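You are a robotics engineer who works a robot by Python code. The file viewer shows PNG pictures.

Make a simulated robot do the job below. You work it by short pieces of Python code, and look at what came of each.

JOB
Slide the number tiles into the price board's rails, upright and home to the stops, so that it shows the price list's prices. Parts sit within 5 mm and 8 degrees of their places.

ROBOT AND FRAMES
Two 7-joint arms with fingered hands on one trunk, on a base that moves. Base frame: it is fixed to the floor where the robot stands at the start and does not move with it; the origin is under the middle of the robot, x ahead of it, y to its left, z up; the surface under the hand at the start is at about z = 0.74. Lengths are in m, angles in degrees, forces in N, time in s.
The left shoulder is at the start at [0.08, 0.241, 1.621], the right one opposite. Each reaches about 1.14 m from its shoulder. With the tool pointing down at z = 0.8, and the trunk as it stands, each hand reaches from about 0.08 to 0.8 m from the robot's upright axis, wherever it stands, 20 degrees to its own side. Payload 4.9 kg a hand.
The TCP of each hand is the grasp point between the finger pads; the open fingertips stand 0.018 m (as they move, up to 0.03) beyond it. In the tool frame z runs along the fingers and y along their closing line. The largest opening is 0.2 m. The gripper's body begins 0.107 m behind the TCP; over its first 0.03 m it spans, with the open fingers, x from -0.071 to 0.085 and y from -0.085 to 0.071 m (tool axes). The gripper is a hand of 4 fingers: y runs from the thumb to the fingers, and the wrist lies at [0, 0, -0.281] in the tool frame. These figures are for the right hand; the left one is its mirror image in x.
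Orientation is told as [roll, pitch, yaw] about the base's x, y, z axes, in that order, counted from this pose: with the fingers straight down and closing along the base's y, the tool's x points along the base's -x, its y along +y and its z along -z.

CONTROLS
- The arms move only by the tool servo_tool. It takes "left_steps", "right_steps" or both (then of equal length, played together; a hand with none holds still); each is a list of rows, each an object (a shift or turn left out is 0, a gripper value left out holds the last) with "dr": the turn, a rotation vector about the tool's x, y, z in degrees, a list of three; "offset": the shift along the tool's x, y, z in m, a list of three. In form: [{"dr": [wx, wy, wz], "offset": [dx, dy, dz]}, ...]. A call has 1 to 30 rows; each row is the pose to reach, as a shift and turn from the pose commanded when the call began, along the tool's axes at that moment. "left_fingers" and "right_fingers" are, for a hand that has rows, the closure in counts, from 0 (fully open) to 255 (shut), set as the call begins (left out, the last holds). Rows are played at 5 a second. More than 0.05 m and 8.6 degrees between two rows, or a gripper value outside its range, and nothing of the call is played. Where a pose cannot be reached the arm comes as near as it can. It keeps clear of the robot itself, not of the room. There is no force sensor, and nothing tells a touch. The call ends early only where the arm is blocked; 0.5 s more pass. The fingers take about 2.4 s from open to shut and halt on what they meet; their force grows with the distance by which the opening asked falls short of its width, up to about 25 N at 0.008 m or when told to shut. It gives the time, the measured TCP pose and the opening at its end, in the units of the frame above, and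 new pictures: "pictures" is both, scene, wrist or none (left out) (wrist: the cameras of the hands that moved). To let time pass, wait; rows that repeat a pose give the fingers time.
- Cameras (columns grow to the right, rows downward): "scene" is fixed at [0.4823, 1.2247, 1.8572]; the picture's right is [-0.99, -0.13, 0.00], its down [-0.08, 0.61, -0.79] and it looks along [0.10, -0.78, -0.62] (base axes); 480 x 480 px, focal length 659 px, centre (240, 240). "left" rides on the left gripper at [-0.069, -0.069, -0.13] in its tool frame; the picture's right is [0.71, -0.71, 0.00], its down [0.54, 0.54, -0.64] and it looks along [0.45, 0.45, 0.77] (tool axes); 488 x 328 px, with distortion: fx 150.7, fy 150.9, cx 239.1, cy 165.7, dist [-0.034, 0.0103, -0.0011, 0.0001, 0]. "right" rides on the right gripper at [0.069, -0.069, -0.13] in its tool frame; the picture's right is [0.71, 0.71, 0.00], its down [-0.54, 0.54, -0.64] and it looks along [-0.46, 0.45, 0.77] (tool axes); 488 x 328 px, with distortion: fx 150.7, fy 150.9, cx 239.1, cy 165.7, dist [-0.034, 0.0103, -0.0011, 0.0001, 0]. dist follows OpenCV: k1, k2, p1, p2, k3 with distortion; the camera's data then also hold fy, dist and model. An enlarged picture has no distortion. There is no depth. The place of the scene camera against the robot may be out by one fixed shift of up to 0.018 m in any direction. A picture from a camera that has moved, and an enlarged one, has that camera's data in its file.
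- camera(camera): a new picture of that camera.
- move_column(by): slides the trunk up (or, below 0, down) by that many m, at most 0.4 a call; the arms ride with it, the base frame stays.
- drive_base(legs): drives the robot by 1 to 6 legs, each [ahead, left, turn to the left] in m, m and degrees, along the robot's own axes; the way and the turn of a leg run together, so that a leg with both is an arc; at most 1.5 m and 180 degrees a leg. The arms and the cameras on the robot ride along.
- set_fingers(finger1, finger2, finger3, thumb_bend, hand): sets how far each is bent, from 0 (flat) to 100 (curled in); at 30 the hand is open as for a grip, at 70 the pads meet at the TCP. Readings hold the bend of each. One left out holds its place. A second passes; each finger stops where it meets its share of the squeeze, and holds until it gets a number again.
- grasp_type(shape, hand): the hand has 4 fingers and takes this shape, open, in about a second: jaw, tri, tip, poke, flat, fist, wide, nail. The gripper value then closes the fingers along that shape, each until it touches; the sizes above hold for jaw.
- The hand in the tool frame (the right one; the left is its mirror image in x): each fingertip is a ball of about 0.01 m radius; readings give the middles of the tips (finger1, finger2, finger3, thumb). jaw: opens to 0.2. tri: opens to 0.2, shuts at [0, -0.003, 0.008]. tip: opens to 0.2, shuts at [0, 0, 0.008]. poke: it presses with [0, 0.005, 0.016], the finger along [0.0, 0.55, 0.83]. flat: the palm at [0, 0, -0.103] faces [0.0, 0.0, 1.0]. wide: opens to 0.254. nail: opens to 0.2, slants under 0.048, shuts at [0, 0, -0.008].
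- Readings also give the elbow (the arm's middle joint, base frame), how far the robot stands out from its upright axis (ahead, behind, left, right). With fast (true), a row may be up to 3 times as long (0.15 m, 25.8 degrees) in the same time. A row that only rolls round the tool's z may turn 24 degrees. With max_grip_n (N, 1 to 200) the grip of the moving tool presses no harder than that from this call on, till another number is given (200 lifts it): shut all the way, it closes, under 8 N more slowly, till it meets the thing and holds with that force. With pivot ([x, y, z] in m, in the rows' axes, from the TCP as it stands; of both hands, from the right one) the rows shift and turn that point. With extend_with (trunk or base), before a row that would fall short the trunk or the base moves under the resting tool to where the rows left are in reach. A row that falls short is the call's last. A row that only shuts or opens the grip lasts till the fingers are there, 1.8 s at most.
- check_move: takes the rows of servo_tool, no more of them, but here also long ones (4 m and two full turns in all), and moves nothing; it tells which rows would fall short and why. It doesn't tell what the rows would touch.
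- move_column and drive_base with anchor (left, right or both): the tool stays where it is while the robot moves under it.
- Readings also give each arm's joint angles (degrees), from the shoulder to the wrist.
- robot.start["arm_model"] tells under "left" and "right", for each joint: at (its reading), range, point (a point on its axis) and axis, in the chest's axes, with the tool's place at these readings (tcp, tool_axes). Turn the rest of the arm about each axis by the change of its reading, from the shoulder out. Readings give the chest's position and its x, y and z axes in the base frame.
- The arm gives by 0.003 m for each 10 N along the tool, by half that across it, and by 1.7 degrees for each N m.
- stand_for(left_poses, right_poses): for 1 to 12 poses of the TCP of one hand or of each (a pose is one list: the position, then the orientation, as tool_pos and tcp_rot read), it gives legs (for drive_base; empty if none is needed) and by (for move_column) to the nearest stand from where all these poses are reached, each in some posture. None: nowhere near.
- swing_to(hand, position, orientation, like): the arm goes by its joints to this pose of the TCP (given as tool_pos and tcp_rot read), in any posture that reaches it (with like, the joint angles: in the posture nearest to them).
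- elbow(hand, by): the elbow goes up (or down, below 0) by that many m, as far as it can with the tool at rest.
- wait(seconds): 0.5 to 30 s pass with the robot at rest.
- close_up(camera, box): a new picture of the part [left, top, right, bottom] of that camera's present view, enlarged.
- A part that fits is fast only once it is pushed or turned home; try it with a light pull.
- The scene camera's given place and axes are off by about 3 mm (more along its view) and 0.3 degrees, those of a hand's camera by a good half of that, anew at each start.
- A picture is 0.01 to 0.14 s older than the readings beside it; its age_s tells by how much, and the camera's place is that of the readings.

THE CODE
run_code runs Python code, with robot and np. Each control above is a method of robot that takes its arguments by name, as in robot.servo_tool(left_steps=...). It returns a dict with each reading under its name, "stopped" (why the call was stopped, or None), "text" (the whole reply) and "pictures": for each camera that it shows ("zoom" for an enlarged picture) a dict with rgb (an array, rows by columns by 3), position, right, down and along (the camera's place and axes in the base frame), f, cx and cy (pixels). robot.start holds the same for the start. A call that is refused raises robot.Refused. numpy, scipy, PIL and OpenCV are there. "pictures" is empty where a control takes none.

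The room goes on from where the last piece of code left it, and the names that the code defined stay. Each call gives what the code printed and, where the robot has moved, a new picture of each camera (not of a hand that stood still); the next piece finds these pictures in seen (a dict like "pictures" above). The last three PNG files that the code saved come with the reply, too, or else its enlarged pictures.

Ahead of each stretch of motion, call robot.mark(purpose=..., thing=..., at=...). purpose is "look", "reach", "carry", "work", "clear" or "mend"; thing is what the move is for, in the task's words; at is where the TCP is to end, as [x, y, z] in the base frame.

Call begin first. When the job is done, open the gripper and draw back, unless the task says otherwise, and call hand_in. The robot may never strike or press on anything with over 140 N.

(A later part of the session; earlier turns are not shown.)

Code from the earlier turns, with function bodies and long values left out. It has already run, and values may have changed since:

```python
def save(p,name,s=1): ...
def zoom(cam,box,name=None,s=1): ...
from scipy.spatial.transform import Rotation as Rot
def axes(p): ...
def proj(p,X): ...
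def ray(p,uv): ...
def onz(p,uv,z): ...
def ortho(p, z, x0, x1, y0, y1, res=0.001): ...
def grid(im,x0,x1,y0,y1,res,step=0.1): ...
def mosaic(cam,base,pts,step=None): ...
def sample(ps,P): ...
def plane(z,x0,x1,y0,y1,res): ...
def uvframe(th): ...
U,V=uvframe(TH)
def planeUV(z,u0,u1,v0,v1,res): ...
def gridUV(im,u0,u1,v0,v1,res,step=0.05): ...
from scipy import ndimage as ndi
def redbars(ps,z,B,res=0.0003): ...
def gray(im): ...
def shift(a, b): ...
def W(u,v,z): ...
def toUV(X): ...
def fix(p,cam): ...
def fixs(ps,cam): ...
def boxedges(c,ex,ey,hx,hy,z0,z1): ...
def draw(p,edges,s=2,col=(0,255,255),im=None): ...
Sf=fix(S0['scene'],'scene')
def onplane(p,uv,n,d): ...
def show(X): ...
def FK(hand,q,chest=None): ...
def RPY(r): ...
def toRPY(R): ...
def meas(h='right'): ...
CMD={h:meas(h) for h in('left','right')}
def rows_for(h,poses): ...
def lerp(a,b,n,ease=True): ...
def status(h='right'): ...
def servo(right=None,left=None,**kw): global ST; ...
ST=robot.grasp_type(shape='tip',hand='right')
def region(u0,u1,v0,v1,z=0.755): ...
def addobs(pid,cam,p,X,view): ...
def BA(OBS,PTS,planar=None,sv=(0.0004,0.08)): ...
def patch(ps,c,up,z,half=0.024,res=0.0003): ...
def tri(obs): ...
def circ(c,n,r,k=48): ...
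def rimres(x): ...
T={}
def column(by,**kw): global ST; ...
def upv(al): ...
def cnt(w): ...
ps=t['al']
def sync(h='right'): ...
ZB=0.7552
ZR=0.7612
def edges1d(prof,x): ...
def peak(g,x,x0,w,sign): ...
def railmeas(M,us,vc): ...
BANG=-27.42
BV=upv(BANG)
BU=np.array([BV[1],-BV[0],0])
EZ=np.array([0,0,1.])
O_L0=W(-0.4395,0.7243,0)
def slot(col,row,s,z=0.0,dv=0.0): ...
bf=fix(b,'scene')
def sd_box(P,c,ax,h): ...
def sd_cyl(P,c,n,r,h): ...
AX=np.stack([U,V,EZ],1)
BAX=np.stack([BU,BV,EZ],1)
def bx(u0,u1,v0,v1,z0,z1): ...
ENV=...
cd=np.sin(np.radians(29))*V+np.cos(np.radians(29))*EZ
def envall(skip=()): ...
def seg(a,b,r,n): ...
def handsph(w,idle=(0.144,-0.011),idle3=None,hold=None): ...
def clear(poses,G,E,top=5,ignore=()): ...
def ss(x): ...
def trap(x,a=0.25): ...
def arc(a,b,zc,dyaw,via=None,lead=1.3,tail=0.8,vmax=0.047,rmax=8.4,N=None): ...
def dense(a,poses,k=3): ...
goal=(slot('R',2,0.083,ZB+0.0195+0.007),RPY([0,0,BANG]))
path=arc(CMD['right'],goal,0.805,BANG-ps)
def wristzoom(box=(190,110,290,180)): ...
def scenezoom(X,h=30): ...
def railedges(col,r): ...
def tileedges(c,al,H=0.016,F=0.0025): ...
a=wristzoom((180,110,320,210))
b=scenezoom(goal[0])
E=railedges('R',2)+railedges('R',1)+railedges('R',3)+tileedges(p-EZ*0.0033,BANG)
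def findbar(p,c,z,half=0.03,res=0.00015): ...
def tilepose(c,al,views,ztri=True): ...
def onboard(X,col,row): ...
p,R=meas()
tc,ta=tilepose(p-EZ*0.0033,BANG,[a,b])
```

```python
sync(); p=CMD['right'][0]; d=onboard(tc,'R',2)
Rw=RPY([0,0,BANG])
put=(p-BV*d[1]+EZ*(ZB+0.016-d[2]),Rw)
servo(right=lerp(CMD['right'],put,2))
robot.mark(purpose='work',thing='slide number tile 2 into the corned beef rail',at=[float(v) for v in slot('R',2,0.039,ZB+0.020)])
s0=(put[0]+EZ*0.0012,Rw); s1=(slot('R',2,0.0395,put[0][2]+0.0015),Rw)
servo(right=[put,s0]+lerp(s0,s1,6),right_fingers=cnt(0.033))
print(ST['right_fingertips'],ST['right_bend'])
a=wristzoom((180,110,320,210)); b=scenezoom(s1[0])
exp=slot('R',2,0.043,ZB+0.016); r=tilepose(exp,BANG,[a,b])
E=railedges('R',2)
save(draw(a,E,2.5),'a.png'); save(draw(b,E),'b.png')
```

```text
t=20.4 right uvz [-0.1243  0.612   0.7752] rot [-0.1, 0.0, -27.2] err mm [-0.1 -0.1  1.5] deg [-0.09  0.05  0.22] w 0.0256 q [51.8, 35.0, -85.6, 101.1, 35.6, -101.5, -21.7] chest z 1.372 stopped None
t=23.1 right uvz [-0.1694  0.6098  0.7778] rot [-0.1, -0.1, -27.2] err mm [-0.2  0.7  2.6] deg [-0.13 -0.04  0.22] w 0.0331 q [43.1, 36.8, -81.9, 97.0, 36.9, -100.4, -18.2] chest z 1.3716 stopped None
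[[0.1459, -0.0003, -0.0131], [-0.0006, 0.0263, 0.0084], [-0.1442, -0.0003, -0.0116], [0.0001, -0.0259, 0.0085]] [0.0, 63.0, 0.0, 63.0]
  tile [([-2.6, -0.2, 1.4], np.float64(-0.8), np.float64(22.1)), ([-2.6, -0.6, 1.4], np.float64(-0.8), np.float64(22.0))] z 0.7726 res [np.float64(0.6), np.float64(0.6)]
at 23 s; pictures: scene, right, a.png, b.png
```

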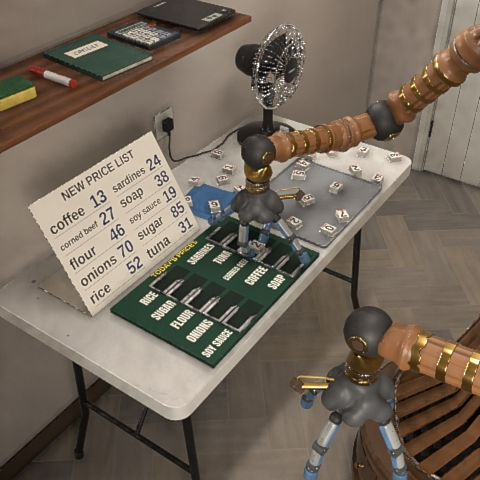

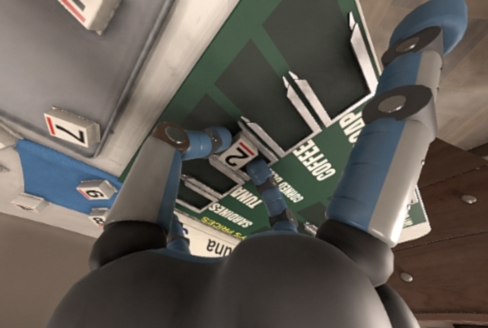

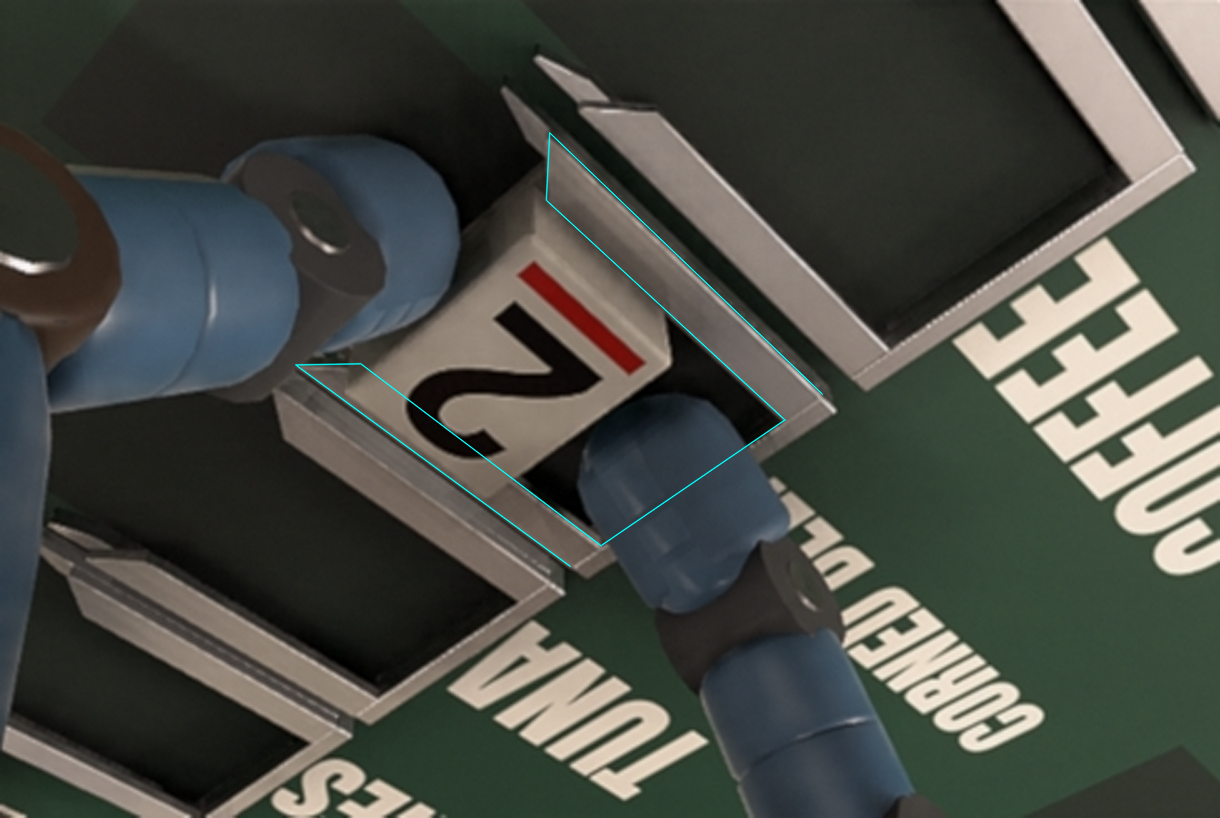

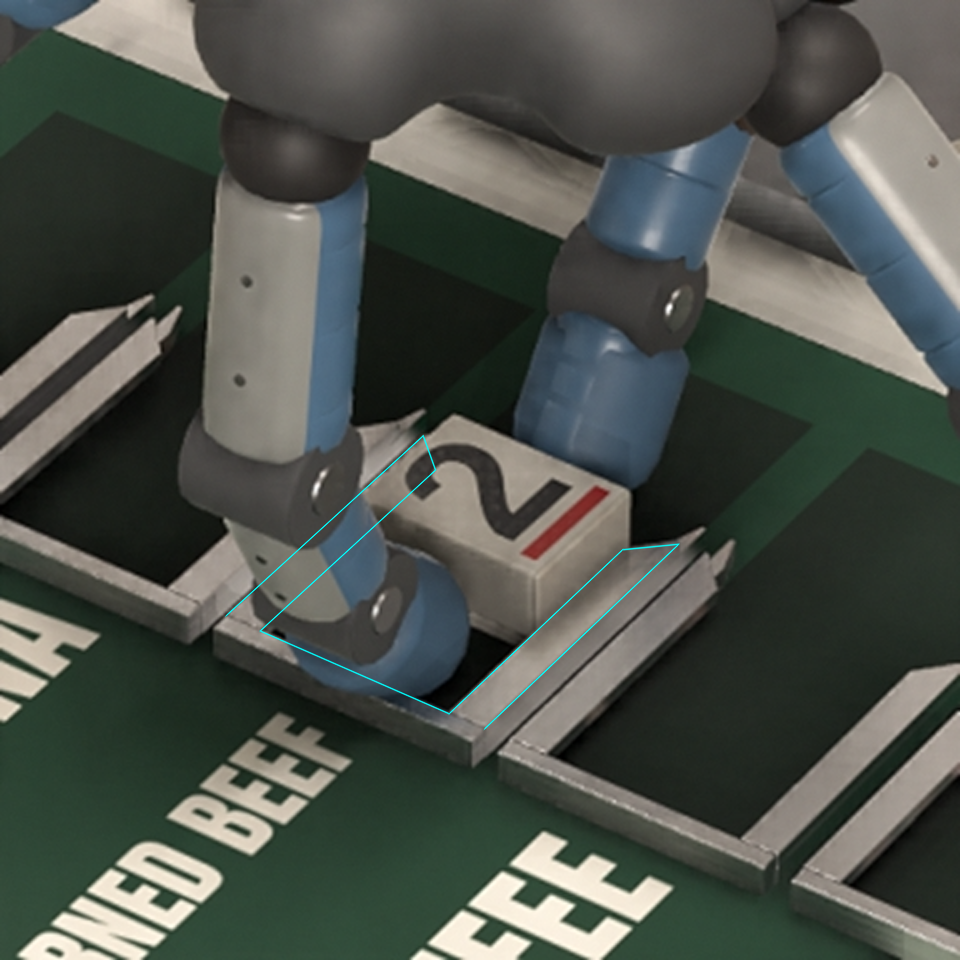

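```python
ZT=0.772
T[9].update(c=slot('R',2,0.0404,ZT),al=BANG,placed=True)
def grasp_pose(k,kind,psi=None,dz=0.0045,off=(0,0),lean=0.0,tilt=0.0):
    t=T[k]; up=upv(t['al']); ex=np.array([up[1],-up[0],0])
    if psi is None: psi=t['al']+(0 if kind=='W' else 90)
    R=RPY([0,0,psi]); p=t['c']+EZ*dz+ex*off[0]+up*off[1]
    if lean or tilt:
        pv=p+R[:,2]*0.008
        R=Rot.from_rotvec(R[:,1]*np.radians(lean)).as_matrix()@Rot.from_rotvec(R[:,0]*np.radians(tilt)).as_matrix()@R; p=pv-R[:,2]*0.008
    return p,R
WID={'W':0.0265,'L':0.0355}
for k in sorted(T):
    if T[k].get('placed'): continue
    E=envall([k])
    for kind in 'LW':
        G=handsph(WID[kind]+0.007); G.pop('cam')
        c=clear([grasp_pose(k,kind)],G,E,top=8)
        c=[(n,d) for n,d,_ in c if d<8 and not('tip' in n and n.split('/')[1] in('table','tray','cloth') and d>0.5)]
        print(k,T[k]['d'],kind,c)
```

```text
0 8 L [('f1/card', -3.7)]
0 8 W []
1 6 L []
1 6 W [('f1/T4', 4.1)]
2 7 L [('thtip/rimL', -3.7)]
2 7 W [('f3/lipR11', 4.1), ('thtip/rimB', 4.6), ('f3/wallR11', 7.2), ('thtip/rimL', 7.5)]
3 2 L [('f1/T9', -2.3), ('f1/F9', 7.8)]
3 2 W [('thtip/rimL', 2.9), ('th/rimL', 7.5)]
4 4 L []
4 4 W [('f3/wall', -25.2)]
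5 0 L [('thtip/rimF', -2.2)]
5 0 W []
6 1 L [('thtip/rimB', 6.8)]
6 1 W []
7 9 L []
7 9 W []
8 5 L []
8 5 W []
10 7 L [('thtip/rimF', -3.6), ('f1/T3', 5.2), ('th/rimF', 6.9)]
10 7 W [('f2tip/rimF', -3.1), ('f1/T15', 6.2), ('f2/rimF', 6.9)]
11 1 L [('f1/fanbase', 4.1)]
11 1 W [('f2/T7', 5.5)]
12 5 L [('f2tip/rimB', -7.8), ('f2tip/tray', -1.3), ('f2/rimB', 2.7)]
12 5 W []
13 8 L [('f2tip/cord', -5.7), ('f3/fanbase2', 1.5), ('f3/fanbase', 3.8), ('f2/wall', 4.7), ('f2/cord', 4.8)]
13 8 W [('f1/wall', -67.5)]
14 5 L []
14 5 W [('f2/T16', 4.9)]
15 6 L [('f1/T14', 5.1)]
15 6 W []
16 4 L [('f2tip/rimB', -1.3), ('f2/rimB', 6.7)]
16 4 W [('f2tip/rimR', -3.5), ('f2/rimR', 6.7)]
17 1 L []
17 1 W [('f3/knob', -10.5), ('f3/fanbase2', -6.9), ('f2tip/rimR', -0.6), ('thtip/T21', 0.9), ('th/T21', 1.0), ('thtip/F21', 2.3)]
18 3 L [('thtip/rimR', -7.4), ('thtip/tray', -0.9), ('th/rimR', 3.5)]
18 3 W [('f1/T23', 5.3)]
19 2 L []
19 2 W []
20 0 L []
20 0 W [('f1/T19', 4.8)]
21 9 L [('f2/knob', 3.2)]
21 9 W [('f1/fanbase2', -7.1), ('f1/knob', -2.6), ('f1/fanbase', 3.9), ('th/T17', 6.5), ('thtip/F17', 6.7), ('thtip/T17', 6.8)]
22 3 L []
22 3 W []
23 3 L []
23 3 W []
at 23 s; pictures: none, as the robot has not moved
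```

```python
def yaw_of(R): return float(np.degrees(np.arctan2(-R[1,0],-R[0,0])))
PSI=BANG
def fl(x): return [round(float(v),4) for v in x]
def play(path,**kw):
    """play rows, in calls of at most 30"""
    for i in range(0,len(path),30):
        servo(right=path[i:i+30],**(kw if i==0 else {}))
sync()
k=8; psi=T[k]['al']+90; g=grasp_pose(k,'L',psi)
up1=(CMD['right'][0]+EZ*0.024,CMD['right'][1])
path=arc(up1,g,0.803,psi-PSI,lead=0.0,tail=2.0)
print(len(path),psi,clear(dense(up1,path),handsph(0.044),envall()))
robot.mark(purpose='clear',thing='number tile 2',at=fl(up1[0]))
servo(right=lerp(CMD['right'],up1,2))
robot.mark(purpose='reach',thing='number tile 5',at=fl(g[0]))
play(path,right_fingers=cnt(0.044)); PSI=psi
print(ST['right_fingertips'],ST['right_bend'])
a=wristzoom(); b=scenezoom(g[0]); p,R=meas()
r=tilepose(T[k]['c'],T[k]['al'],[a,b]); print('tile in tool',(R.T@(r[0]-p)*1000).round(1))
save(a,'a.png',2); save(b,'b.png',1.5)
```

```text
10 -54.83333333333334 [('f2tip/tray', 2.7, 29), ('thtip/tray', 2.7, 29), ('f2tip/T8', 4.2, 28), ('thtip/T8', 4.2, 28), ('f2tip/F8', 4.4, 29)]
t=23.9 right uvz [-0.1708  0.6098  0.8003] rot [-0.1, -0.2, -27.2] err mm [ 0.7  1.2 -1.5] deg [-0.18 -0.13  0.22] w 0.0331 q [42.7, 37.6, -80.5, 99.3, 37.9, -103.0, -17.3] chest z 1.3716 stopped None
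t=27.0 right uvz [0.1147 0.6157 0.7647] rot [0.0, -0.1, -54.7] err mm [-2. -1. -0.] deg [-0.08 -0.06  0.13] w 0.0426 q [90.8, 45.1, -108.0, 112.8, 42.3, -94.1, -7.5] chest z 1.3712 stopped None
[[0.1459, -0.0003, -0.0131], [-0.0002, 0.0319, 0.0092], [-0.1442, -0.0002, -0.0109], [-0.0005, -0.0327, 0.008]] [0.0, 61.0, 0.0, 61.0]
  tile [([-0.6, -0.4, 0.5], np.float64(-0.1), np.float64(22.0)), ([-0.6, -0.3, 0.5], np.float64(-0.1), np.float64(22.0))] z 0.7607 res [np.float64(0.2), np.float64(0.1)]
tile in tool [0.3 2.6 4. ]
at 27 s; pictures: scene, right, a.png, b.png
```

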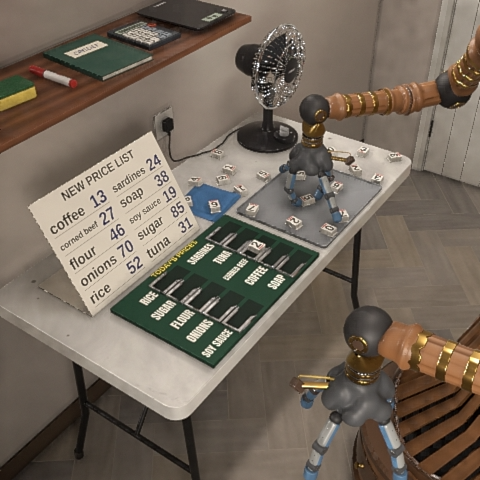

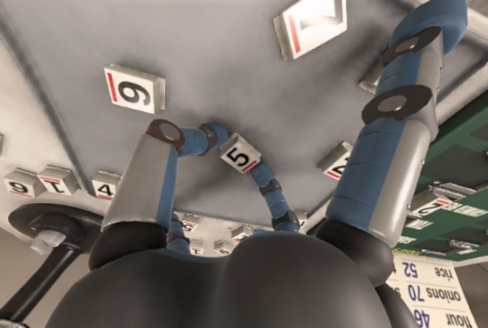

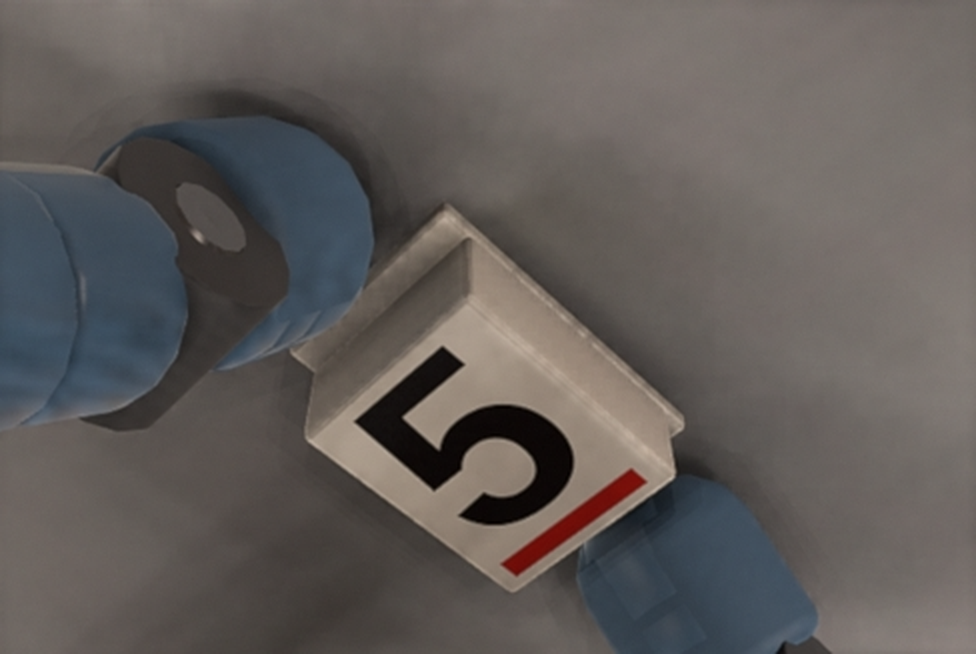

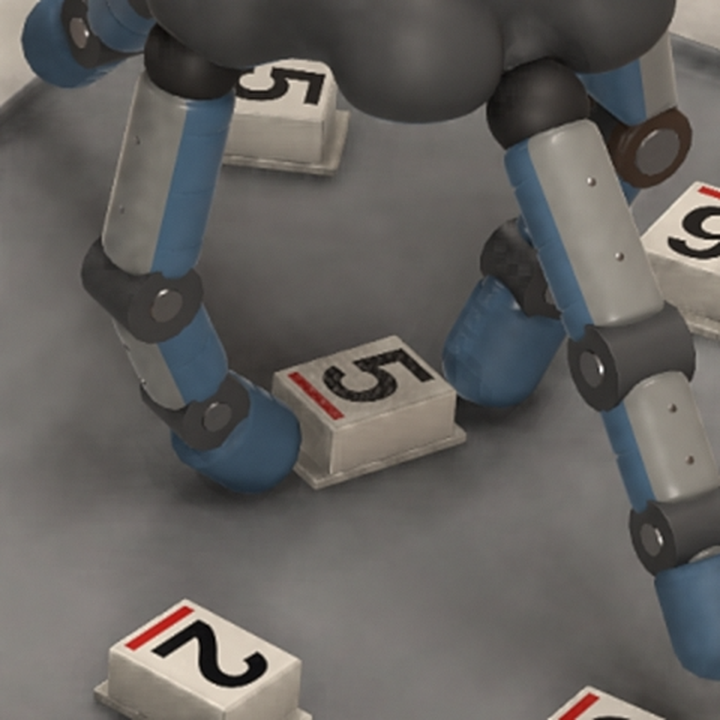

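```python
T[k]['c']=r[0]; sync(); g=grasp_pose(k,'L',psi)
servo(right=[g,g],right_fingers=cnt(0.030))
print(ST['right_fingertips'],ST['right_bend'])
a=wristzoom(); b=scenezoom(g[0]); p,R=meas()
r=tilepose(T[k]['c'],T[k]['al'],[a,b]); print('tile in tool',(R.T@(r[0]-p)*1000).round(1))
save(a,'a.png',2)
```

```text
t=27.9 right uvz [0.1116 0.6168 0.7635] rot [0.0, -0.1, -54.7] err mm [ 0.5  0.5 -1.7] deg [-0.08 -0.06  0.13] w 0.0326 q [90.3, 45.0, -107.8, 112.7, 42.3, -94.1, -7.4] chest z 1.3712 stopped None
[[0.1388, -0.0003, -0.0084], [0.0002, 0.0266, 0.0074], [-0.1361, -0.0004, -0.0043], [0.0004, -0.0248, 0.0082]] [10.0, 64.0, 11.0, 63.0]
  tile [([0.1, 0.8, 0.0], np.float64(-0.2), np.float64(21.9)), ([0.3, 1.2, 0.0], np.float64(-0.0), np.float64(21.8))] z 0.7608 res [np.float64(0.7), np.float64(0.5)]
tile in tool [-1.1 -0.4  2.8]
at 28 s; pictures: scene, right, a.png
```

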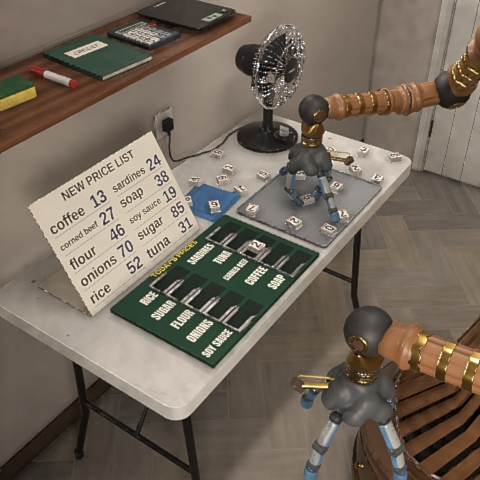

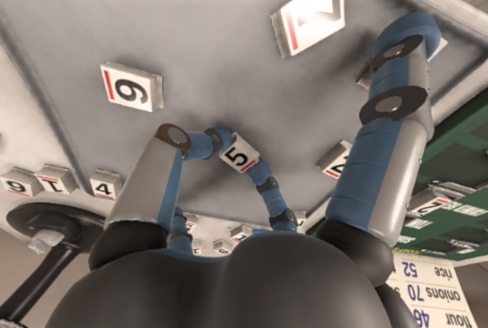

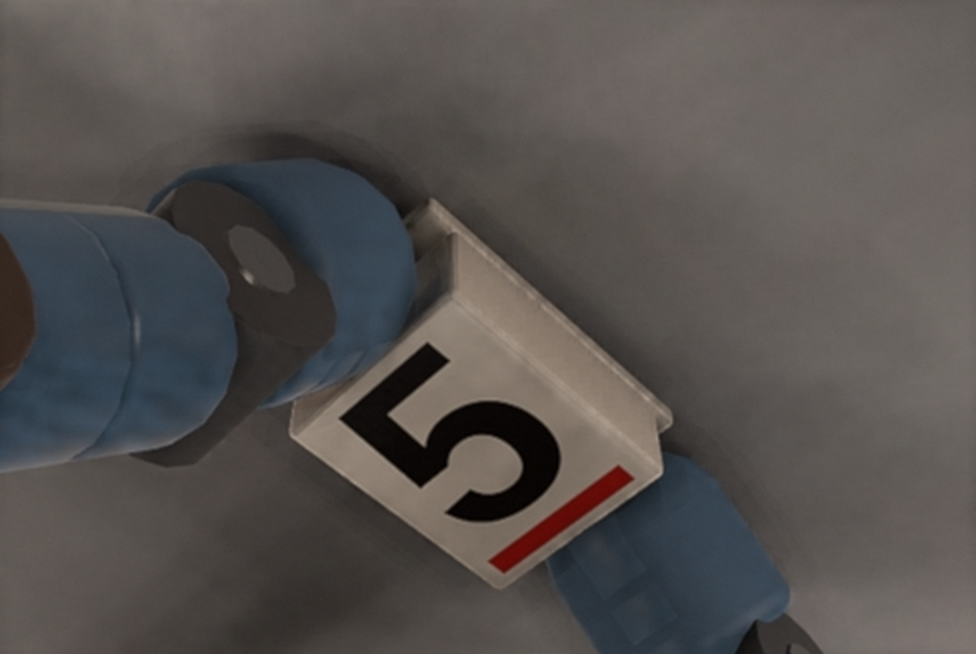

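```python
a=fix(robot.camera(camera='right')['pictures']['right'],'right'); b=scenezoom(W(0.05,0.5,0.76),25)
save(a,'a.png',2); save(b,'b.png',2)
r=robot.check_move(right_steps=[{'offset':[0,0,0],'dr':[0,0,0]}]); print(r['text'], r.keys())
p,R=meas()
```

```text
every row is in reach
right fingertips at the last pose, as now bent (base frame): [[0.421, -0.266, 0.772], [0.522, -0.364, 0.756], [0.579, -0.491, 0.768], [0.48, -0.394, 0.756]] dict_keys(['stopped', 'text', 'every row is in reach', 'right fingertips at the last pose, as now bent (base frame)', 'pictures'])
at 28 s; pictures: scene, a.png, b.png
```

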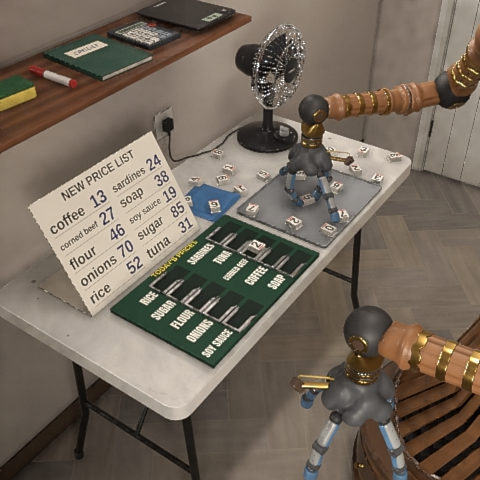

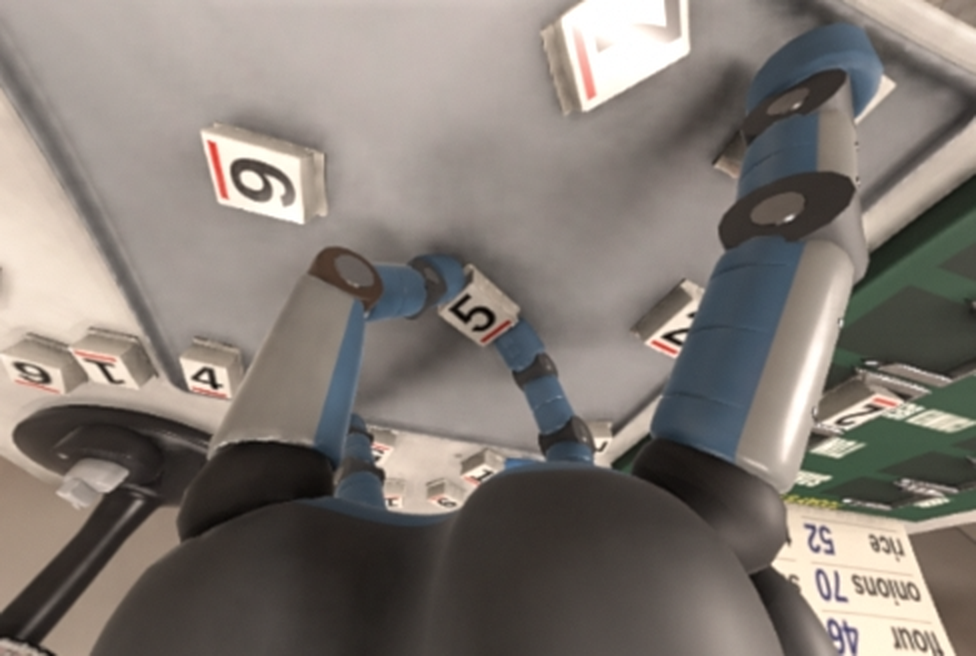

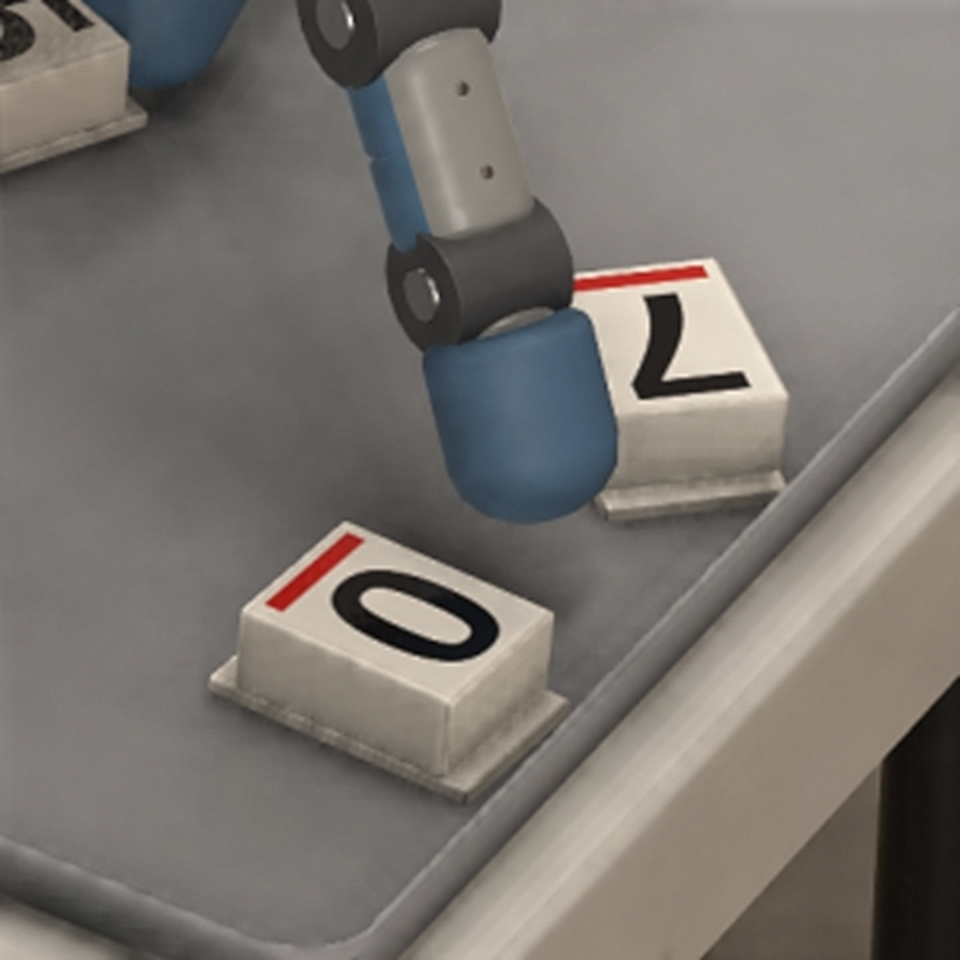

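```python
HOLD=dict(k=k,off=R.T@(r[0]-p) if False else np.array([-0.0011,-0.0004,0.0028]),dal=T[k]['al']-psi)
def place_pose(col,row,s,psi,gap=0.0008):
    R=RPY([0,0,psi]); return slot(col,row,s,ZT+gap)-R@HOLD['off'],R
sync()
psi2=BANG-HOLD['dal']; goal=place_pose('L',0,0.084,psi2)
path=arc(CMD['right'],goal,0.805,psi2-PSI,tail=1.8)
print(psi2,len(path),clear(dense(CMD['right'],path)[2:],handsph(0.035,(0.136,-0.004),hold='L'),envall([k]),8))
print(robot.check_move(right_steps=rows_for('right',path))['text'])
```

```text
62.58 21 [('held/board', 0.9, 60), ('f2tip/board', 2.4, 60), ('thtip/board', 2.4, 60), ('held/wallL0-1', 6.6, 60), ('held/wallL01', 7.0, 60), ('f1/stopR0', 9.2, 60), ('thtip/wallL01', 11.4, 60), ('f2tip/wallL0-1', 11.4, 60)]
every row is in reach
right fingertips at the last pose, as now bent (base frame): [[0.743, -0.136, 0.784], [0.784, -0.001, 0.768], [0.87, 0.108, 0.78], [0.829, -0.024, 0.768]]
at 28 s; pictures: scene
```

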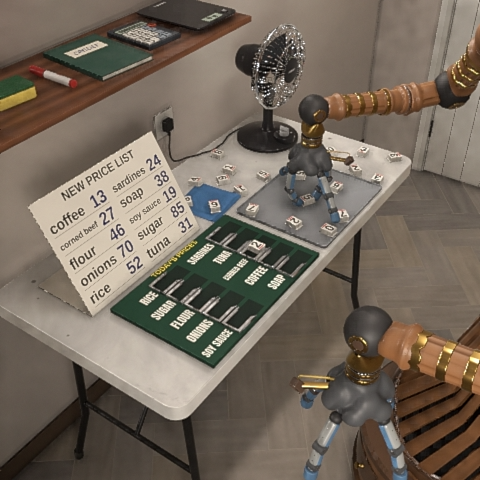

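```python
goal=place_pose('L',0,0.084,psi2,0.0035)
path=arc(CMD['right'],goal,0.805,psi2-PSI,tail=1.8)
robot.mark(purpose='carry',thing='number tile 5 to the rice rail',at=fl(goal[0]))
play(path); PSI=psi2
print(ST['right_fingertips'],ST['right_bend'])
def look(col,row,c,save_=True):
    a=wristzoom((180,110,320,210)); b=scenezoom(c); r=tilepose(c,BANG,[a,b])
    E=railedges(col,row)
    if save_: save(draw(a,E,2),'a.png'); save(draw(b,E,1.5),'b.png')
    if r: print('  on board s,dv,z',(onboard(r[0],col,row)*1000).round(1),'angle',round(r[1]-BANG,1))
    return r
p,R=meas(); r=look('L',0,p+R@HOLD['off'])
```

```text
t=33.1 right uvz [-0.3541  0.7254  0.778 ] rot [0.1, 0.2, 62.6] err mm [ 1.8 -1.2 -0.3] deg [-0.13  0.18  0.02] w 0.0319 q [7.9, 64.4, -86.7, 48.5, 68.2, -75.6, -110.0] chest z 1.3708 stopped None
[[0.1159, 0.0001, 0.0047], [0.0002, 0.0266, 0.0074], [-0.1231, 0.0005, 0.0043], [0.0004, -0.0248, 0.0082]] [26.0, 64.0, 20.0, 63.0]
  tile [([0.1, -1.5, -2.0], np.float64(-0.5), np.float64(21.7)), ([-0.0, -1.6, -2.0], np.float64(0.4), np.float64(22.3))] z 0.7732 res [np.float64(0.2), np.float64(0.2)]
  on board s,dv,z [8.430e+01 6.000e-01 7.732e+02] angle -0.0
at 33 s; pictures: scene, right, a.png, b.png
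```

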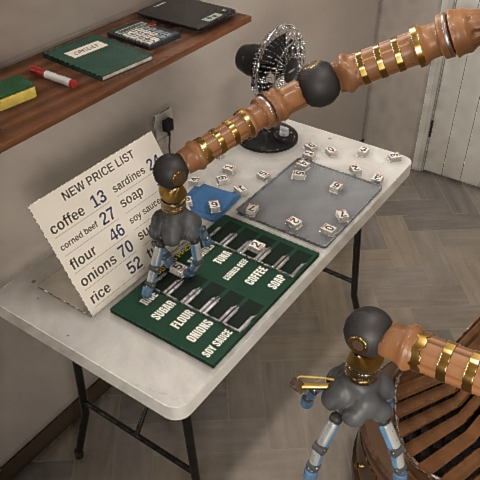

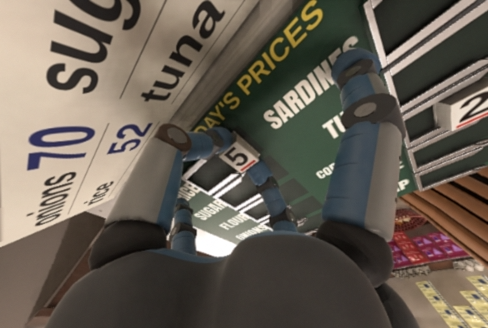

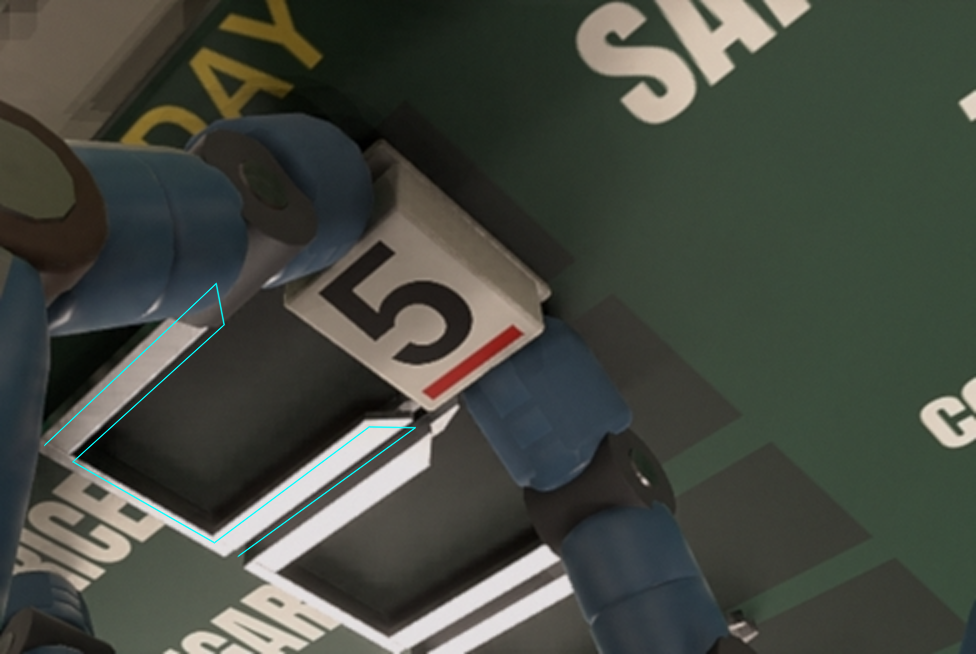

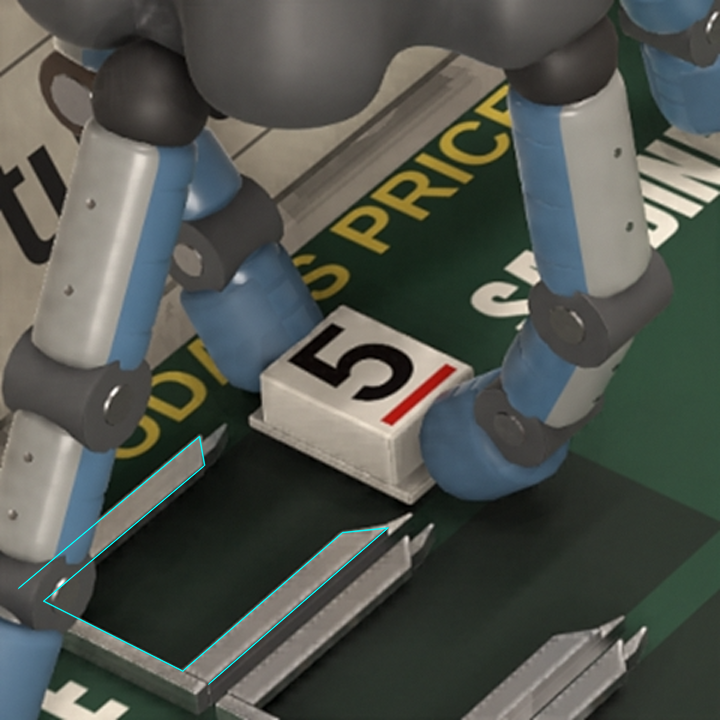

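```python
def release_push(col,row,tc,s_end,wopen=0.044,lift=True,name=''):
    """tile (top centre tc) is held by its ends at the rail's mouth: let go, get behind it, push"""
    sync(); p,R=CMD['right']; d=onboard(tc,col,row); dp=onboard(p,col,row)
    zp=p[2]+(ZT-d[2])+0.0003
    back=(slot(col,row,d[0]+0.030,zp,dp[1]),R); low=(np.r_[p[:2],zp],R)
    robot.mark(purpose='work',thing=f'slide {name} into its rail',at=fl(slot(col,row,s_end+0.0243,zp)))
    servo(right=[low]+lerp(low,back,3),right_fingers=cnt(wopen))
    b2=(slot(col,row,d[0]+0.029,zp,dp[1]-d[1]),R); e=(slot(col,row,s_end+0.0243,zp,dp[1]-d[1]),R)
    n=int(np.ceil(np.linalg.norm(e[0]-b2[0])/0.009))
    servo(right=[b2,b2]+lerp(b2,e,n),right_fingers=cnt(0.004))
    print(ST['right_fingertips'],ST['right_bend'])
release_push('L',0,r[0],0.045,name='number tile 5')
r=look('L',0,slot('L',0,0.045,ZT))
```

```text
t=35.2 right uvz [-0.3265  0.7245  0.7765] rot [0.1, 0.1, 62.6] err mm [ 0.   1.5 -0.6] deg [-0.04  0.13  0.02] w 0.044 q [13.0, 64.0, -89.3, 55.2, 67.8, -76.0, -107.9] chest z 1.3704 stopped None
t=37.1 right uvz [-0.3717  0.7241  0.7786] rot [0.1, 0.2, 62.6] err mm [-0.1  1.8  1.5] deg [-0.13  0.18  0.02] w 0.006 q [4.5, 65.0, -86.0, 44.1, 69.5, -74.9, -111.2] chest z 1.3704 stopped None
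[[0.1433, 0.0001, -0.0111], [-0.0004, 0.0081, 0.0056], [-0.1394, 0.0004, -0.008], [0.0, -0.0091, 0.0067]] [0.0, 71.0, 0.0, 69.0]
  tile [([-1.7, 1.5, -0.2], np.float64(0.6), np.float64(20.6)), ([-0.7, 0.4, -0.2], np.float64(0.5), np.float64(22.0))] z 0.7718 res [np.float64(2.0), np.float64(2.5)]
  on board s,dv,z [ 43.8   1.  771.8] angle 0.6
at 37 s; pictures: scene, right, a.png, b.png
```

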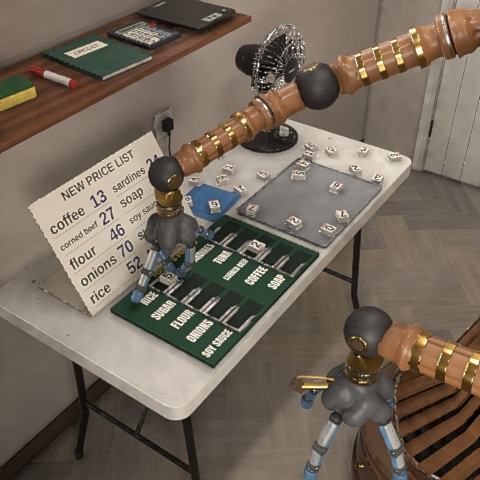

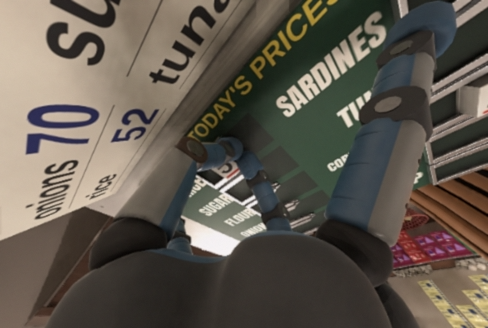

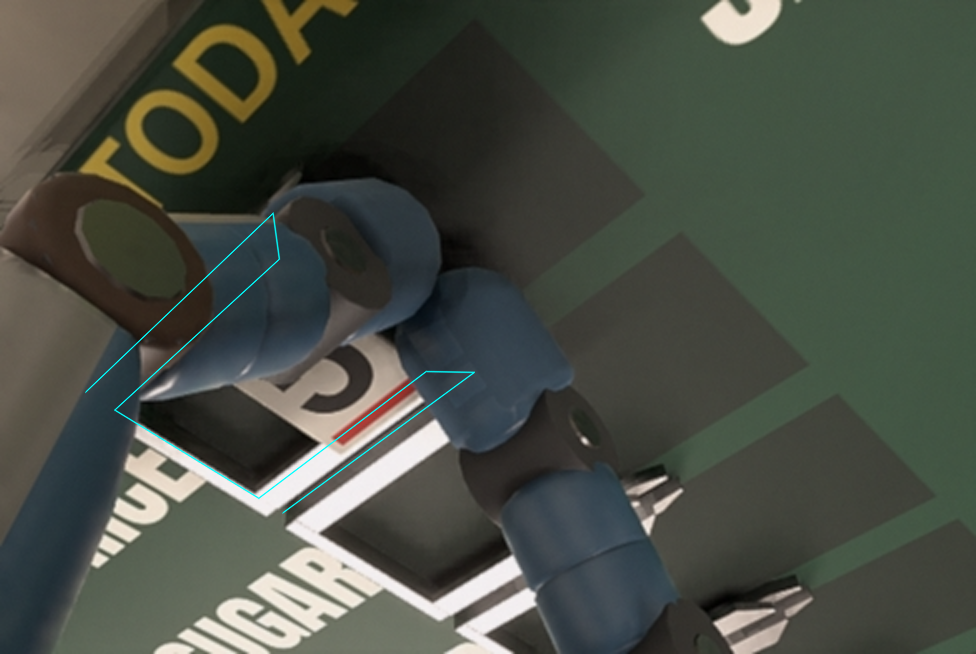

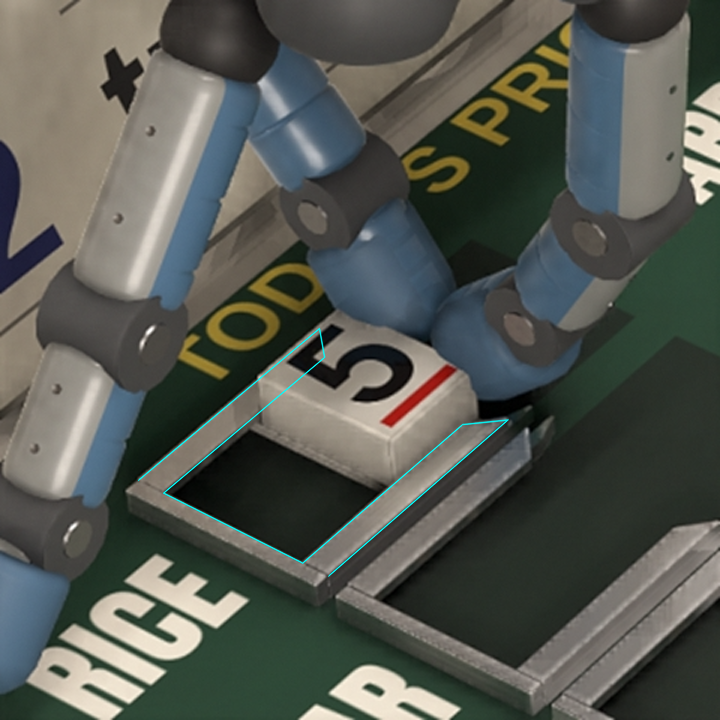

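```python
T[8].update(c=slot('L',0,0.0443,ZT),al=BANG,placed=True)
def tileframe(k):
    if 'R' in T[k]: return T[k]['R']
    up=upv(T[k]['al']); return np.stack([np.array([up[1],-up[0],0]),up,EZ],1)
def plan_reach(k,kind,psi,wopen,zc=0.803,via=None,start=None,tail=2.2,**kw):
    start=start or CMD['right']; g=grasp_pose(k,kind,psi,**kw)
    path=arc(start,g,zc,psi-PSI,via=via,lead=0.0,tail=tail)
    c=clear(dense(start,path),handsph(wopen),envall(),7)
    print('rows',len(path),'turn',round(psi-PSI),c)
    print(robot.check_move(right_steps=rows_for('right',([start] if start is not CMD['right'] else [])+path)[:30])['text'].split('\n')[0])
    return path,g
def at_tile(k,g):
    a=wristzoom(); b=scenezoom(g[0]); p,R=meas()
    r=tilepose(T[k]['c'],T[k]['al'],[a,b]); save(a,'a.png',1.5); save(b,'b.png',1.5)
    if r: print('  tile in tool',(R.T@(r[0]-p)*1000).round(1))
    print('  ',ST['right_fingertips'],ST['right_bend']); return r
sync(); k=3; psi=T[k]['al']-90
up1=(CMD['right'][0]+EZ*0.022+BU*0.004,CMD['right'][1])
for lean in (3,-3):
    print(lean,clear([grasp_pose(k,'L',psi,lean=lean)],handsph(0.047),envall(),6))
```

```text
3 [('f3/T9', -4.0, 0), ('f3/F9', 0.7, 0), ('f3/board', 2.5, 0), ('f2tip/tray', 2.7, 0), ('thtip/tray', 2.7, 0), ('f3/lipR21', 4.9, 0)]
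-3 [('f2tip/tray', 2.7, 0), ('thtip/tray', 2.7, 0), ('f3/T9', 3.5, 0), ('f2tip/F3', 5.6, 0), ('thtip/F3', 5.6, 0), ('f2tip/T3', 5.7, 0)]
at 37 s; pictures: none, as the robot has not moved
```

```python
k=19; psi=T[k]['al']-90
path,g=plan_reach(k,'L',psi,0.047,start=up1,via=W(0.0,0.62,0.8),zc=0.808)
```

```text
rows 23 turn -39 [('f2tip/table', 2.8, 68), ('thtip/table', 2.8, 68), ('f2tip/F19', 5.6, 68), ('thtip/F19', 5.6, 68), ('f2tip/T19', 5.7, 67), ('thtip/T19', 5.7, 67), ('f2tip/rimR', 9.6, 68)]
every row is in reach
at 37 s; pictures: scene
```

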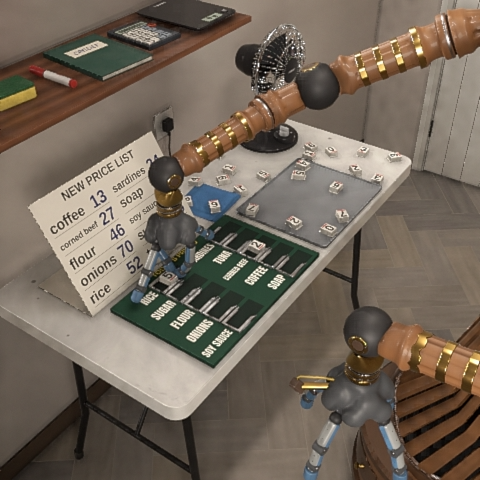

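```python
robot.mark(purpose='clear',thing='number tile 5',at=fl(up1[0]))
servo(right=lerp(CMD['right'],up1,2))
robot.mark(purpose='reach',thing='number tile 2',at=fl(g[0]))
play(path,right_fingers=cnt(0.047)); PSI=psi
r=at_tile(k,g)
```

```text
t=38.1 right uvz [-0.368   0.7248  0.8011] rot [0.0, 0.2, 62.6] err mm [ 0.8 -0.1  0.5] deg [-0.18  0.09  0.02] w 0.0034 q [7.0, 65.9, -85.9, 49.1, 68.7, -77.3, -109.0] chest z 1.3704 stopped None
t=43.9 right uvz [0.3486 0.5769 0.7613] rot [0.0, -0.1, 23.7] err mm [-0.6 -0.6  0.5] deg [ 0.04 -0.09  0.23] w 0.0477 q [100.8, 82.1, -130.6, 114.1, 62.6, -57.6, -89.5] chest z 1.3685 stopped None
  tile [([-0.1, -0.7, 0.1], np.float64(-0.2), np.float64(21.9)), ([-0.2, -0.2, 0.1], np.float64(0.2), np.float64(21.8))] z 0.7564 res [np.float64(1.2), np.float64(0.7)]
  tile in tool [-0.5  0.7  4.9]
   [[0.1459, -0.0004, -0.0141], [0.0, 0.0329, 0.0076], [-0.1464, 0.0001, -0.0134], [-0.0001, -0.0324, 0.008]] [0.0, 61.0, 0.0, 60.0]
at 44 s; pictures: scene, right, a.png, b.png
```

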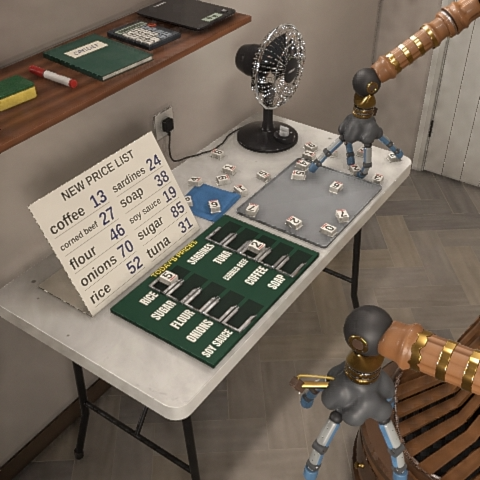

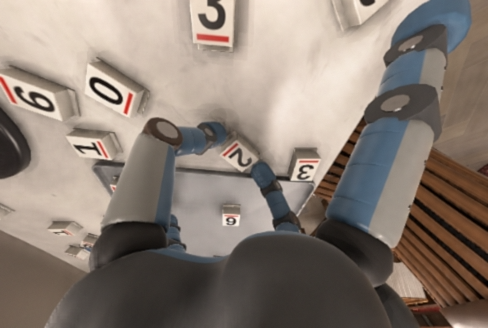

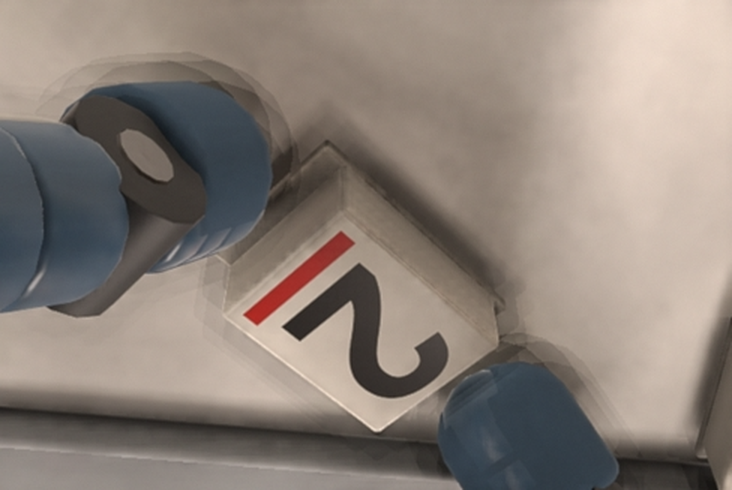

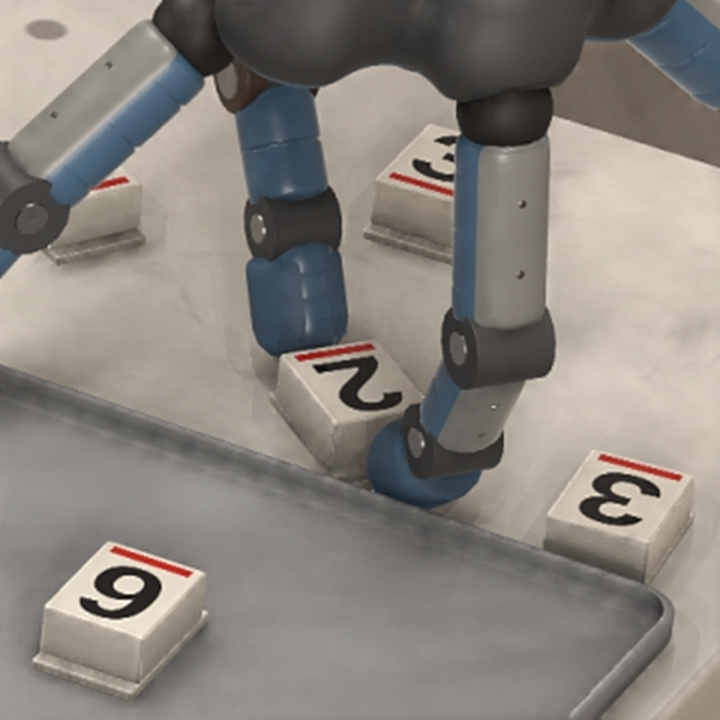

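```python
ST=robot.set_fingers(finger2=70,thumb_bend=70,hand='right'); status()
r=at_tile(k,g)
```

```text
t=45.1 right uvz [0.3487 0.577  0.7615] rot [0.0, -0.1, 23.7] err mm [-0.6 -0.7  0.7] deg [ 0.04 -0.09  0.23] w 0.1346 q [100.8, 82.1, -130.6, 114.1, 62.6, -57.6, -89.5] chest z 1.3685 stopped None
  tile [([-1.3, -2.3, 0.2], np.float64(-0.3), np.float64(21.9)), ([-1.4, -1.6, 0.2], np.float64(0.1), np.float64(21.9))] z 0.7565 res [np.float64(1.7), np.float64(1.0)]
  tile in tool [-0.6  2.7  5. ]
   [[0.1459, -0.0004, -0.0141], [-0.0001, 0.0291, 0.0087], [-0.1464, 0.0001, -0.0134], [0.0004, -0.0245, 0.01]] [0.0, 62.0, 0.0, 66.0]
at 45 s; pictures: scene, right, a.png, b.png
```

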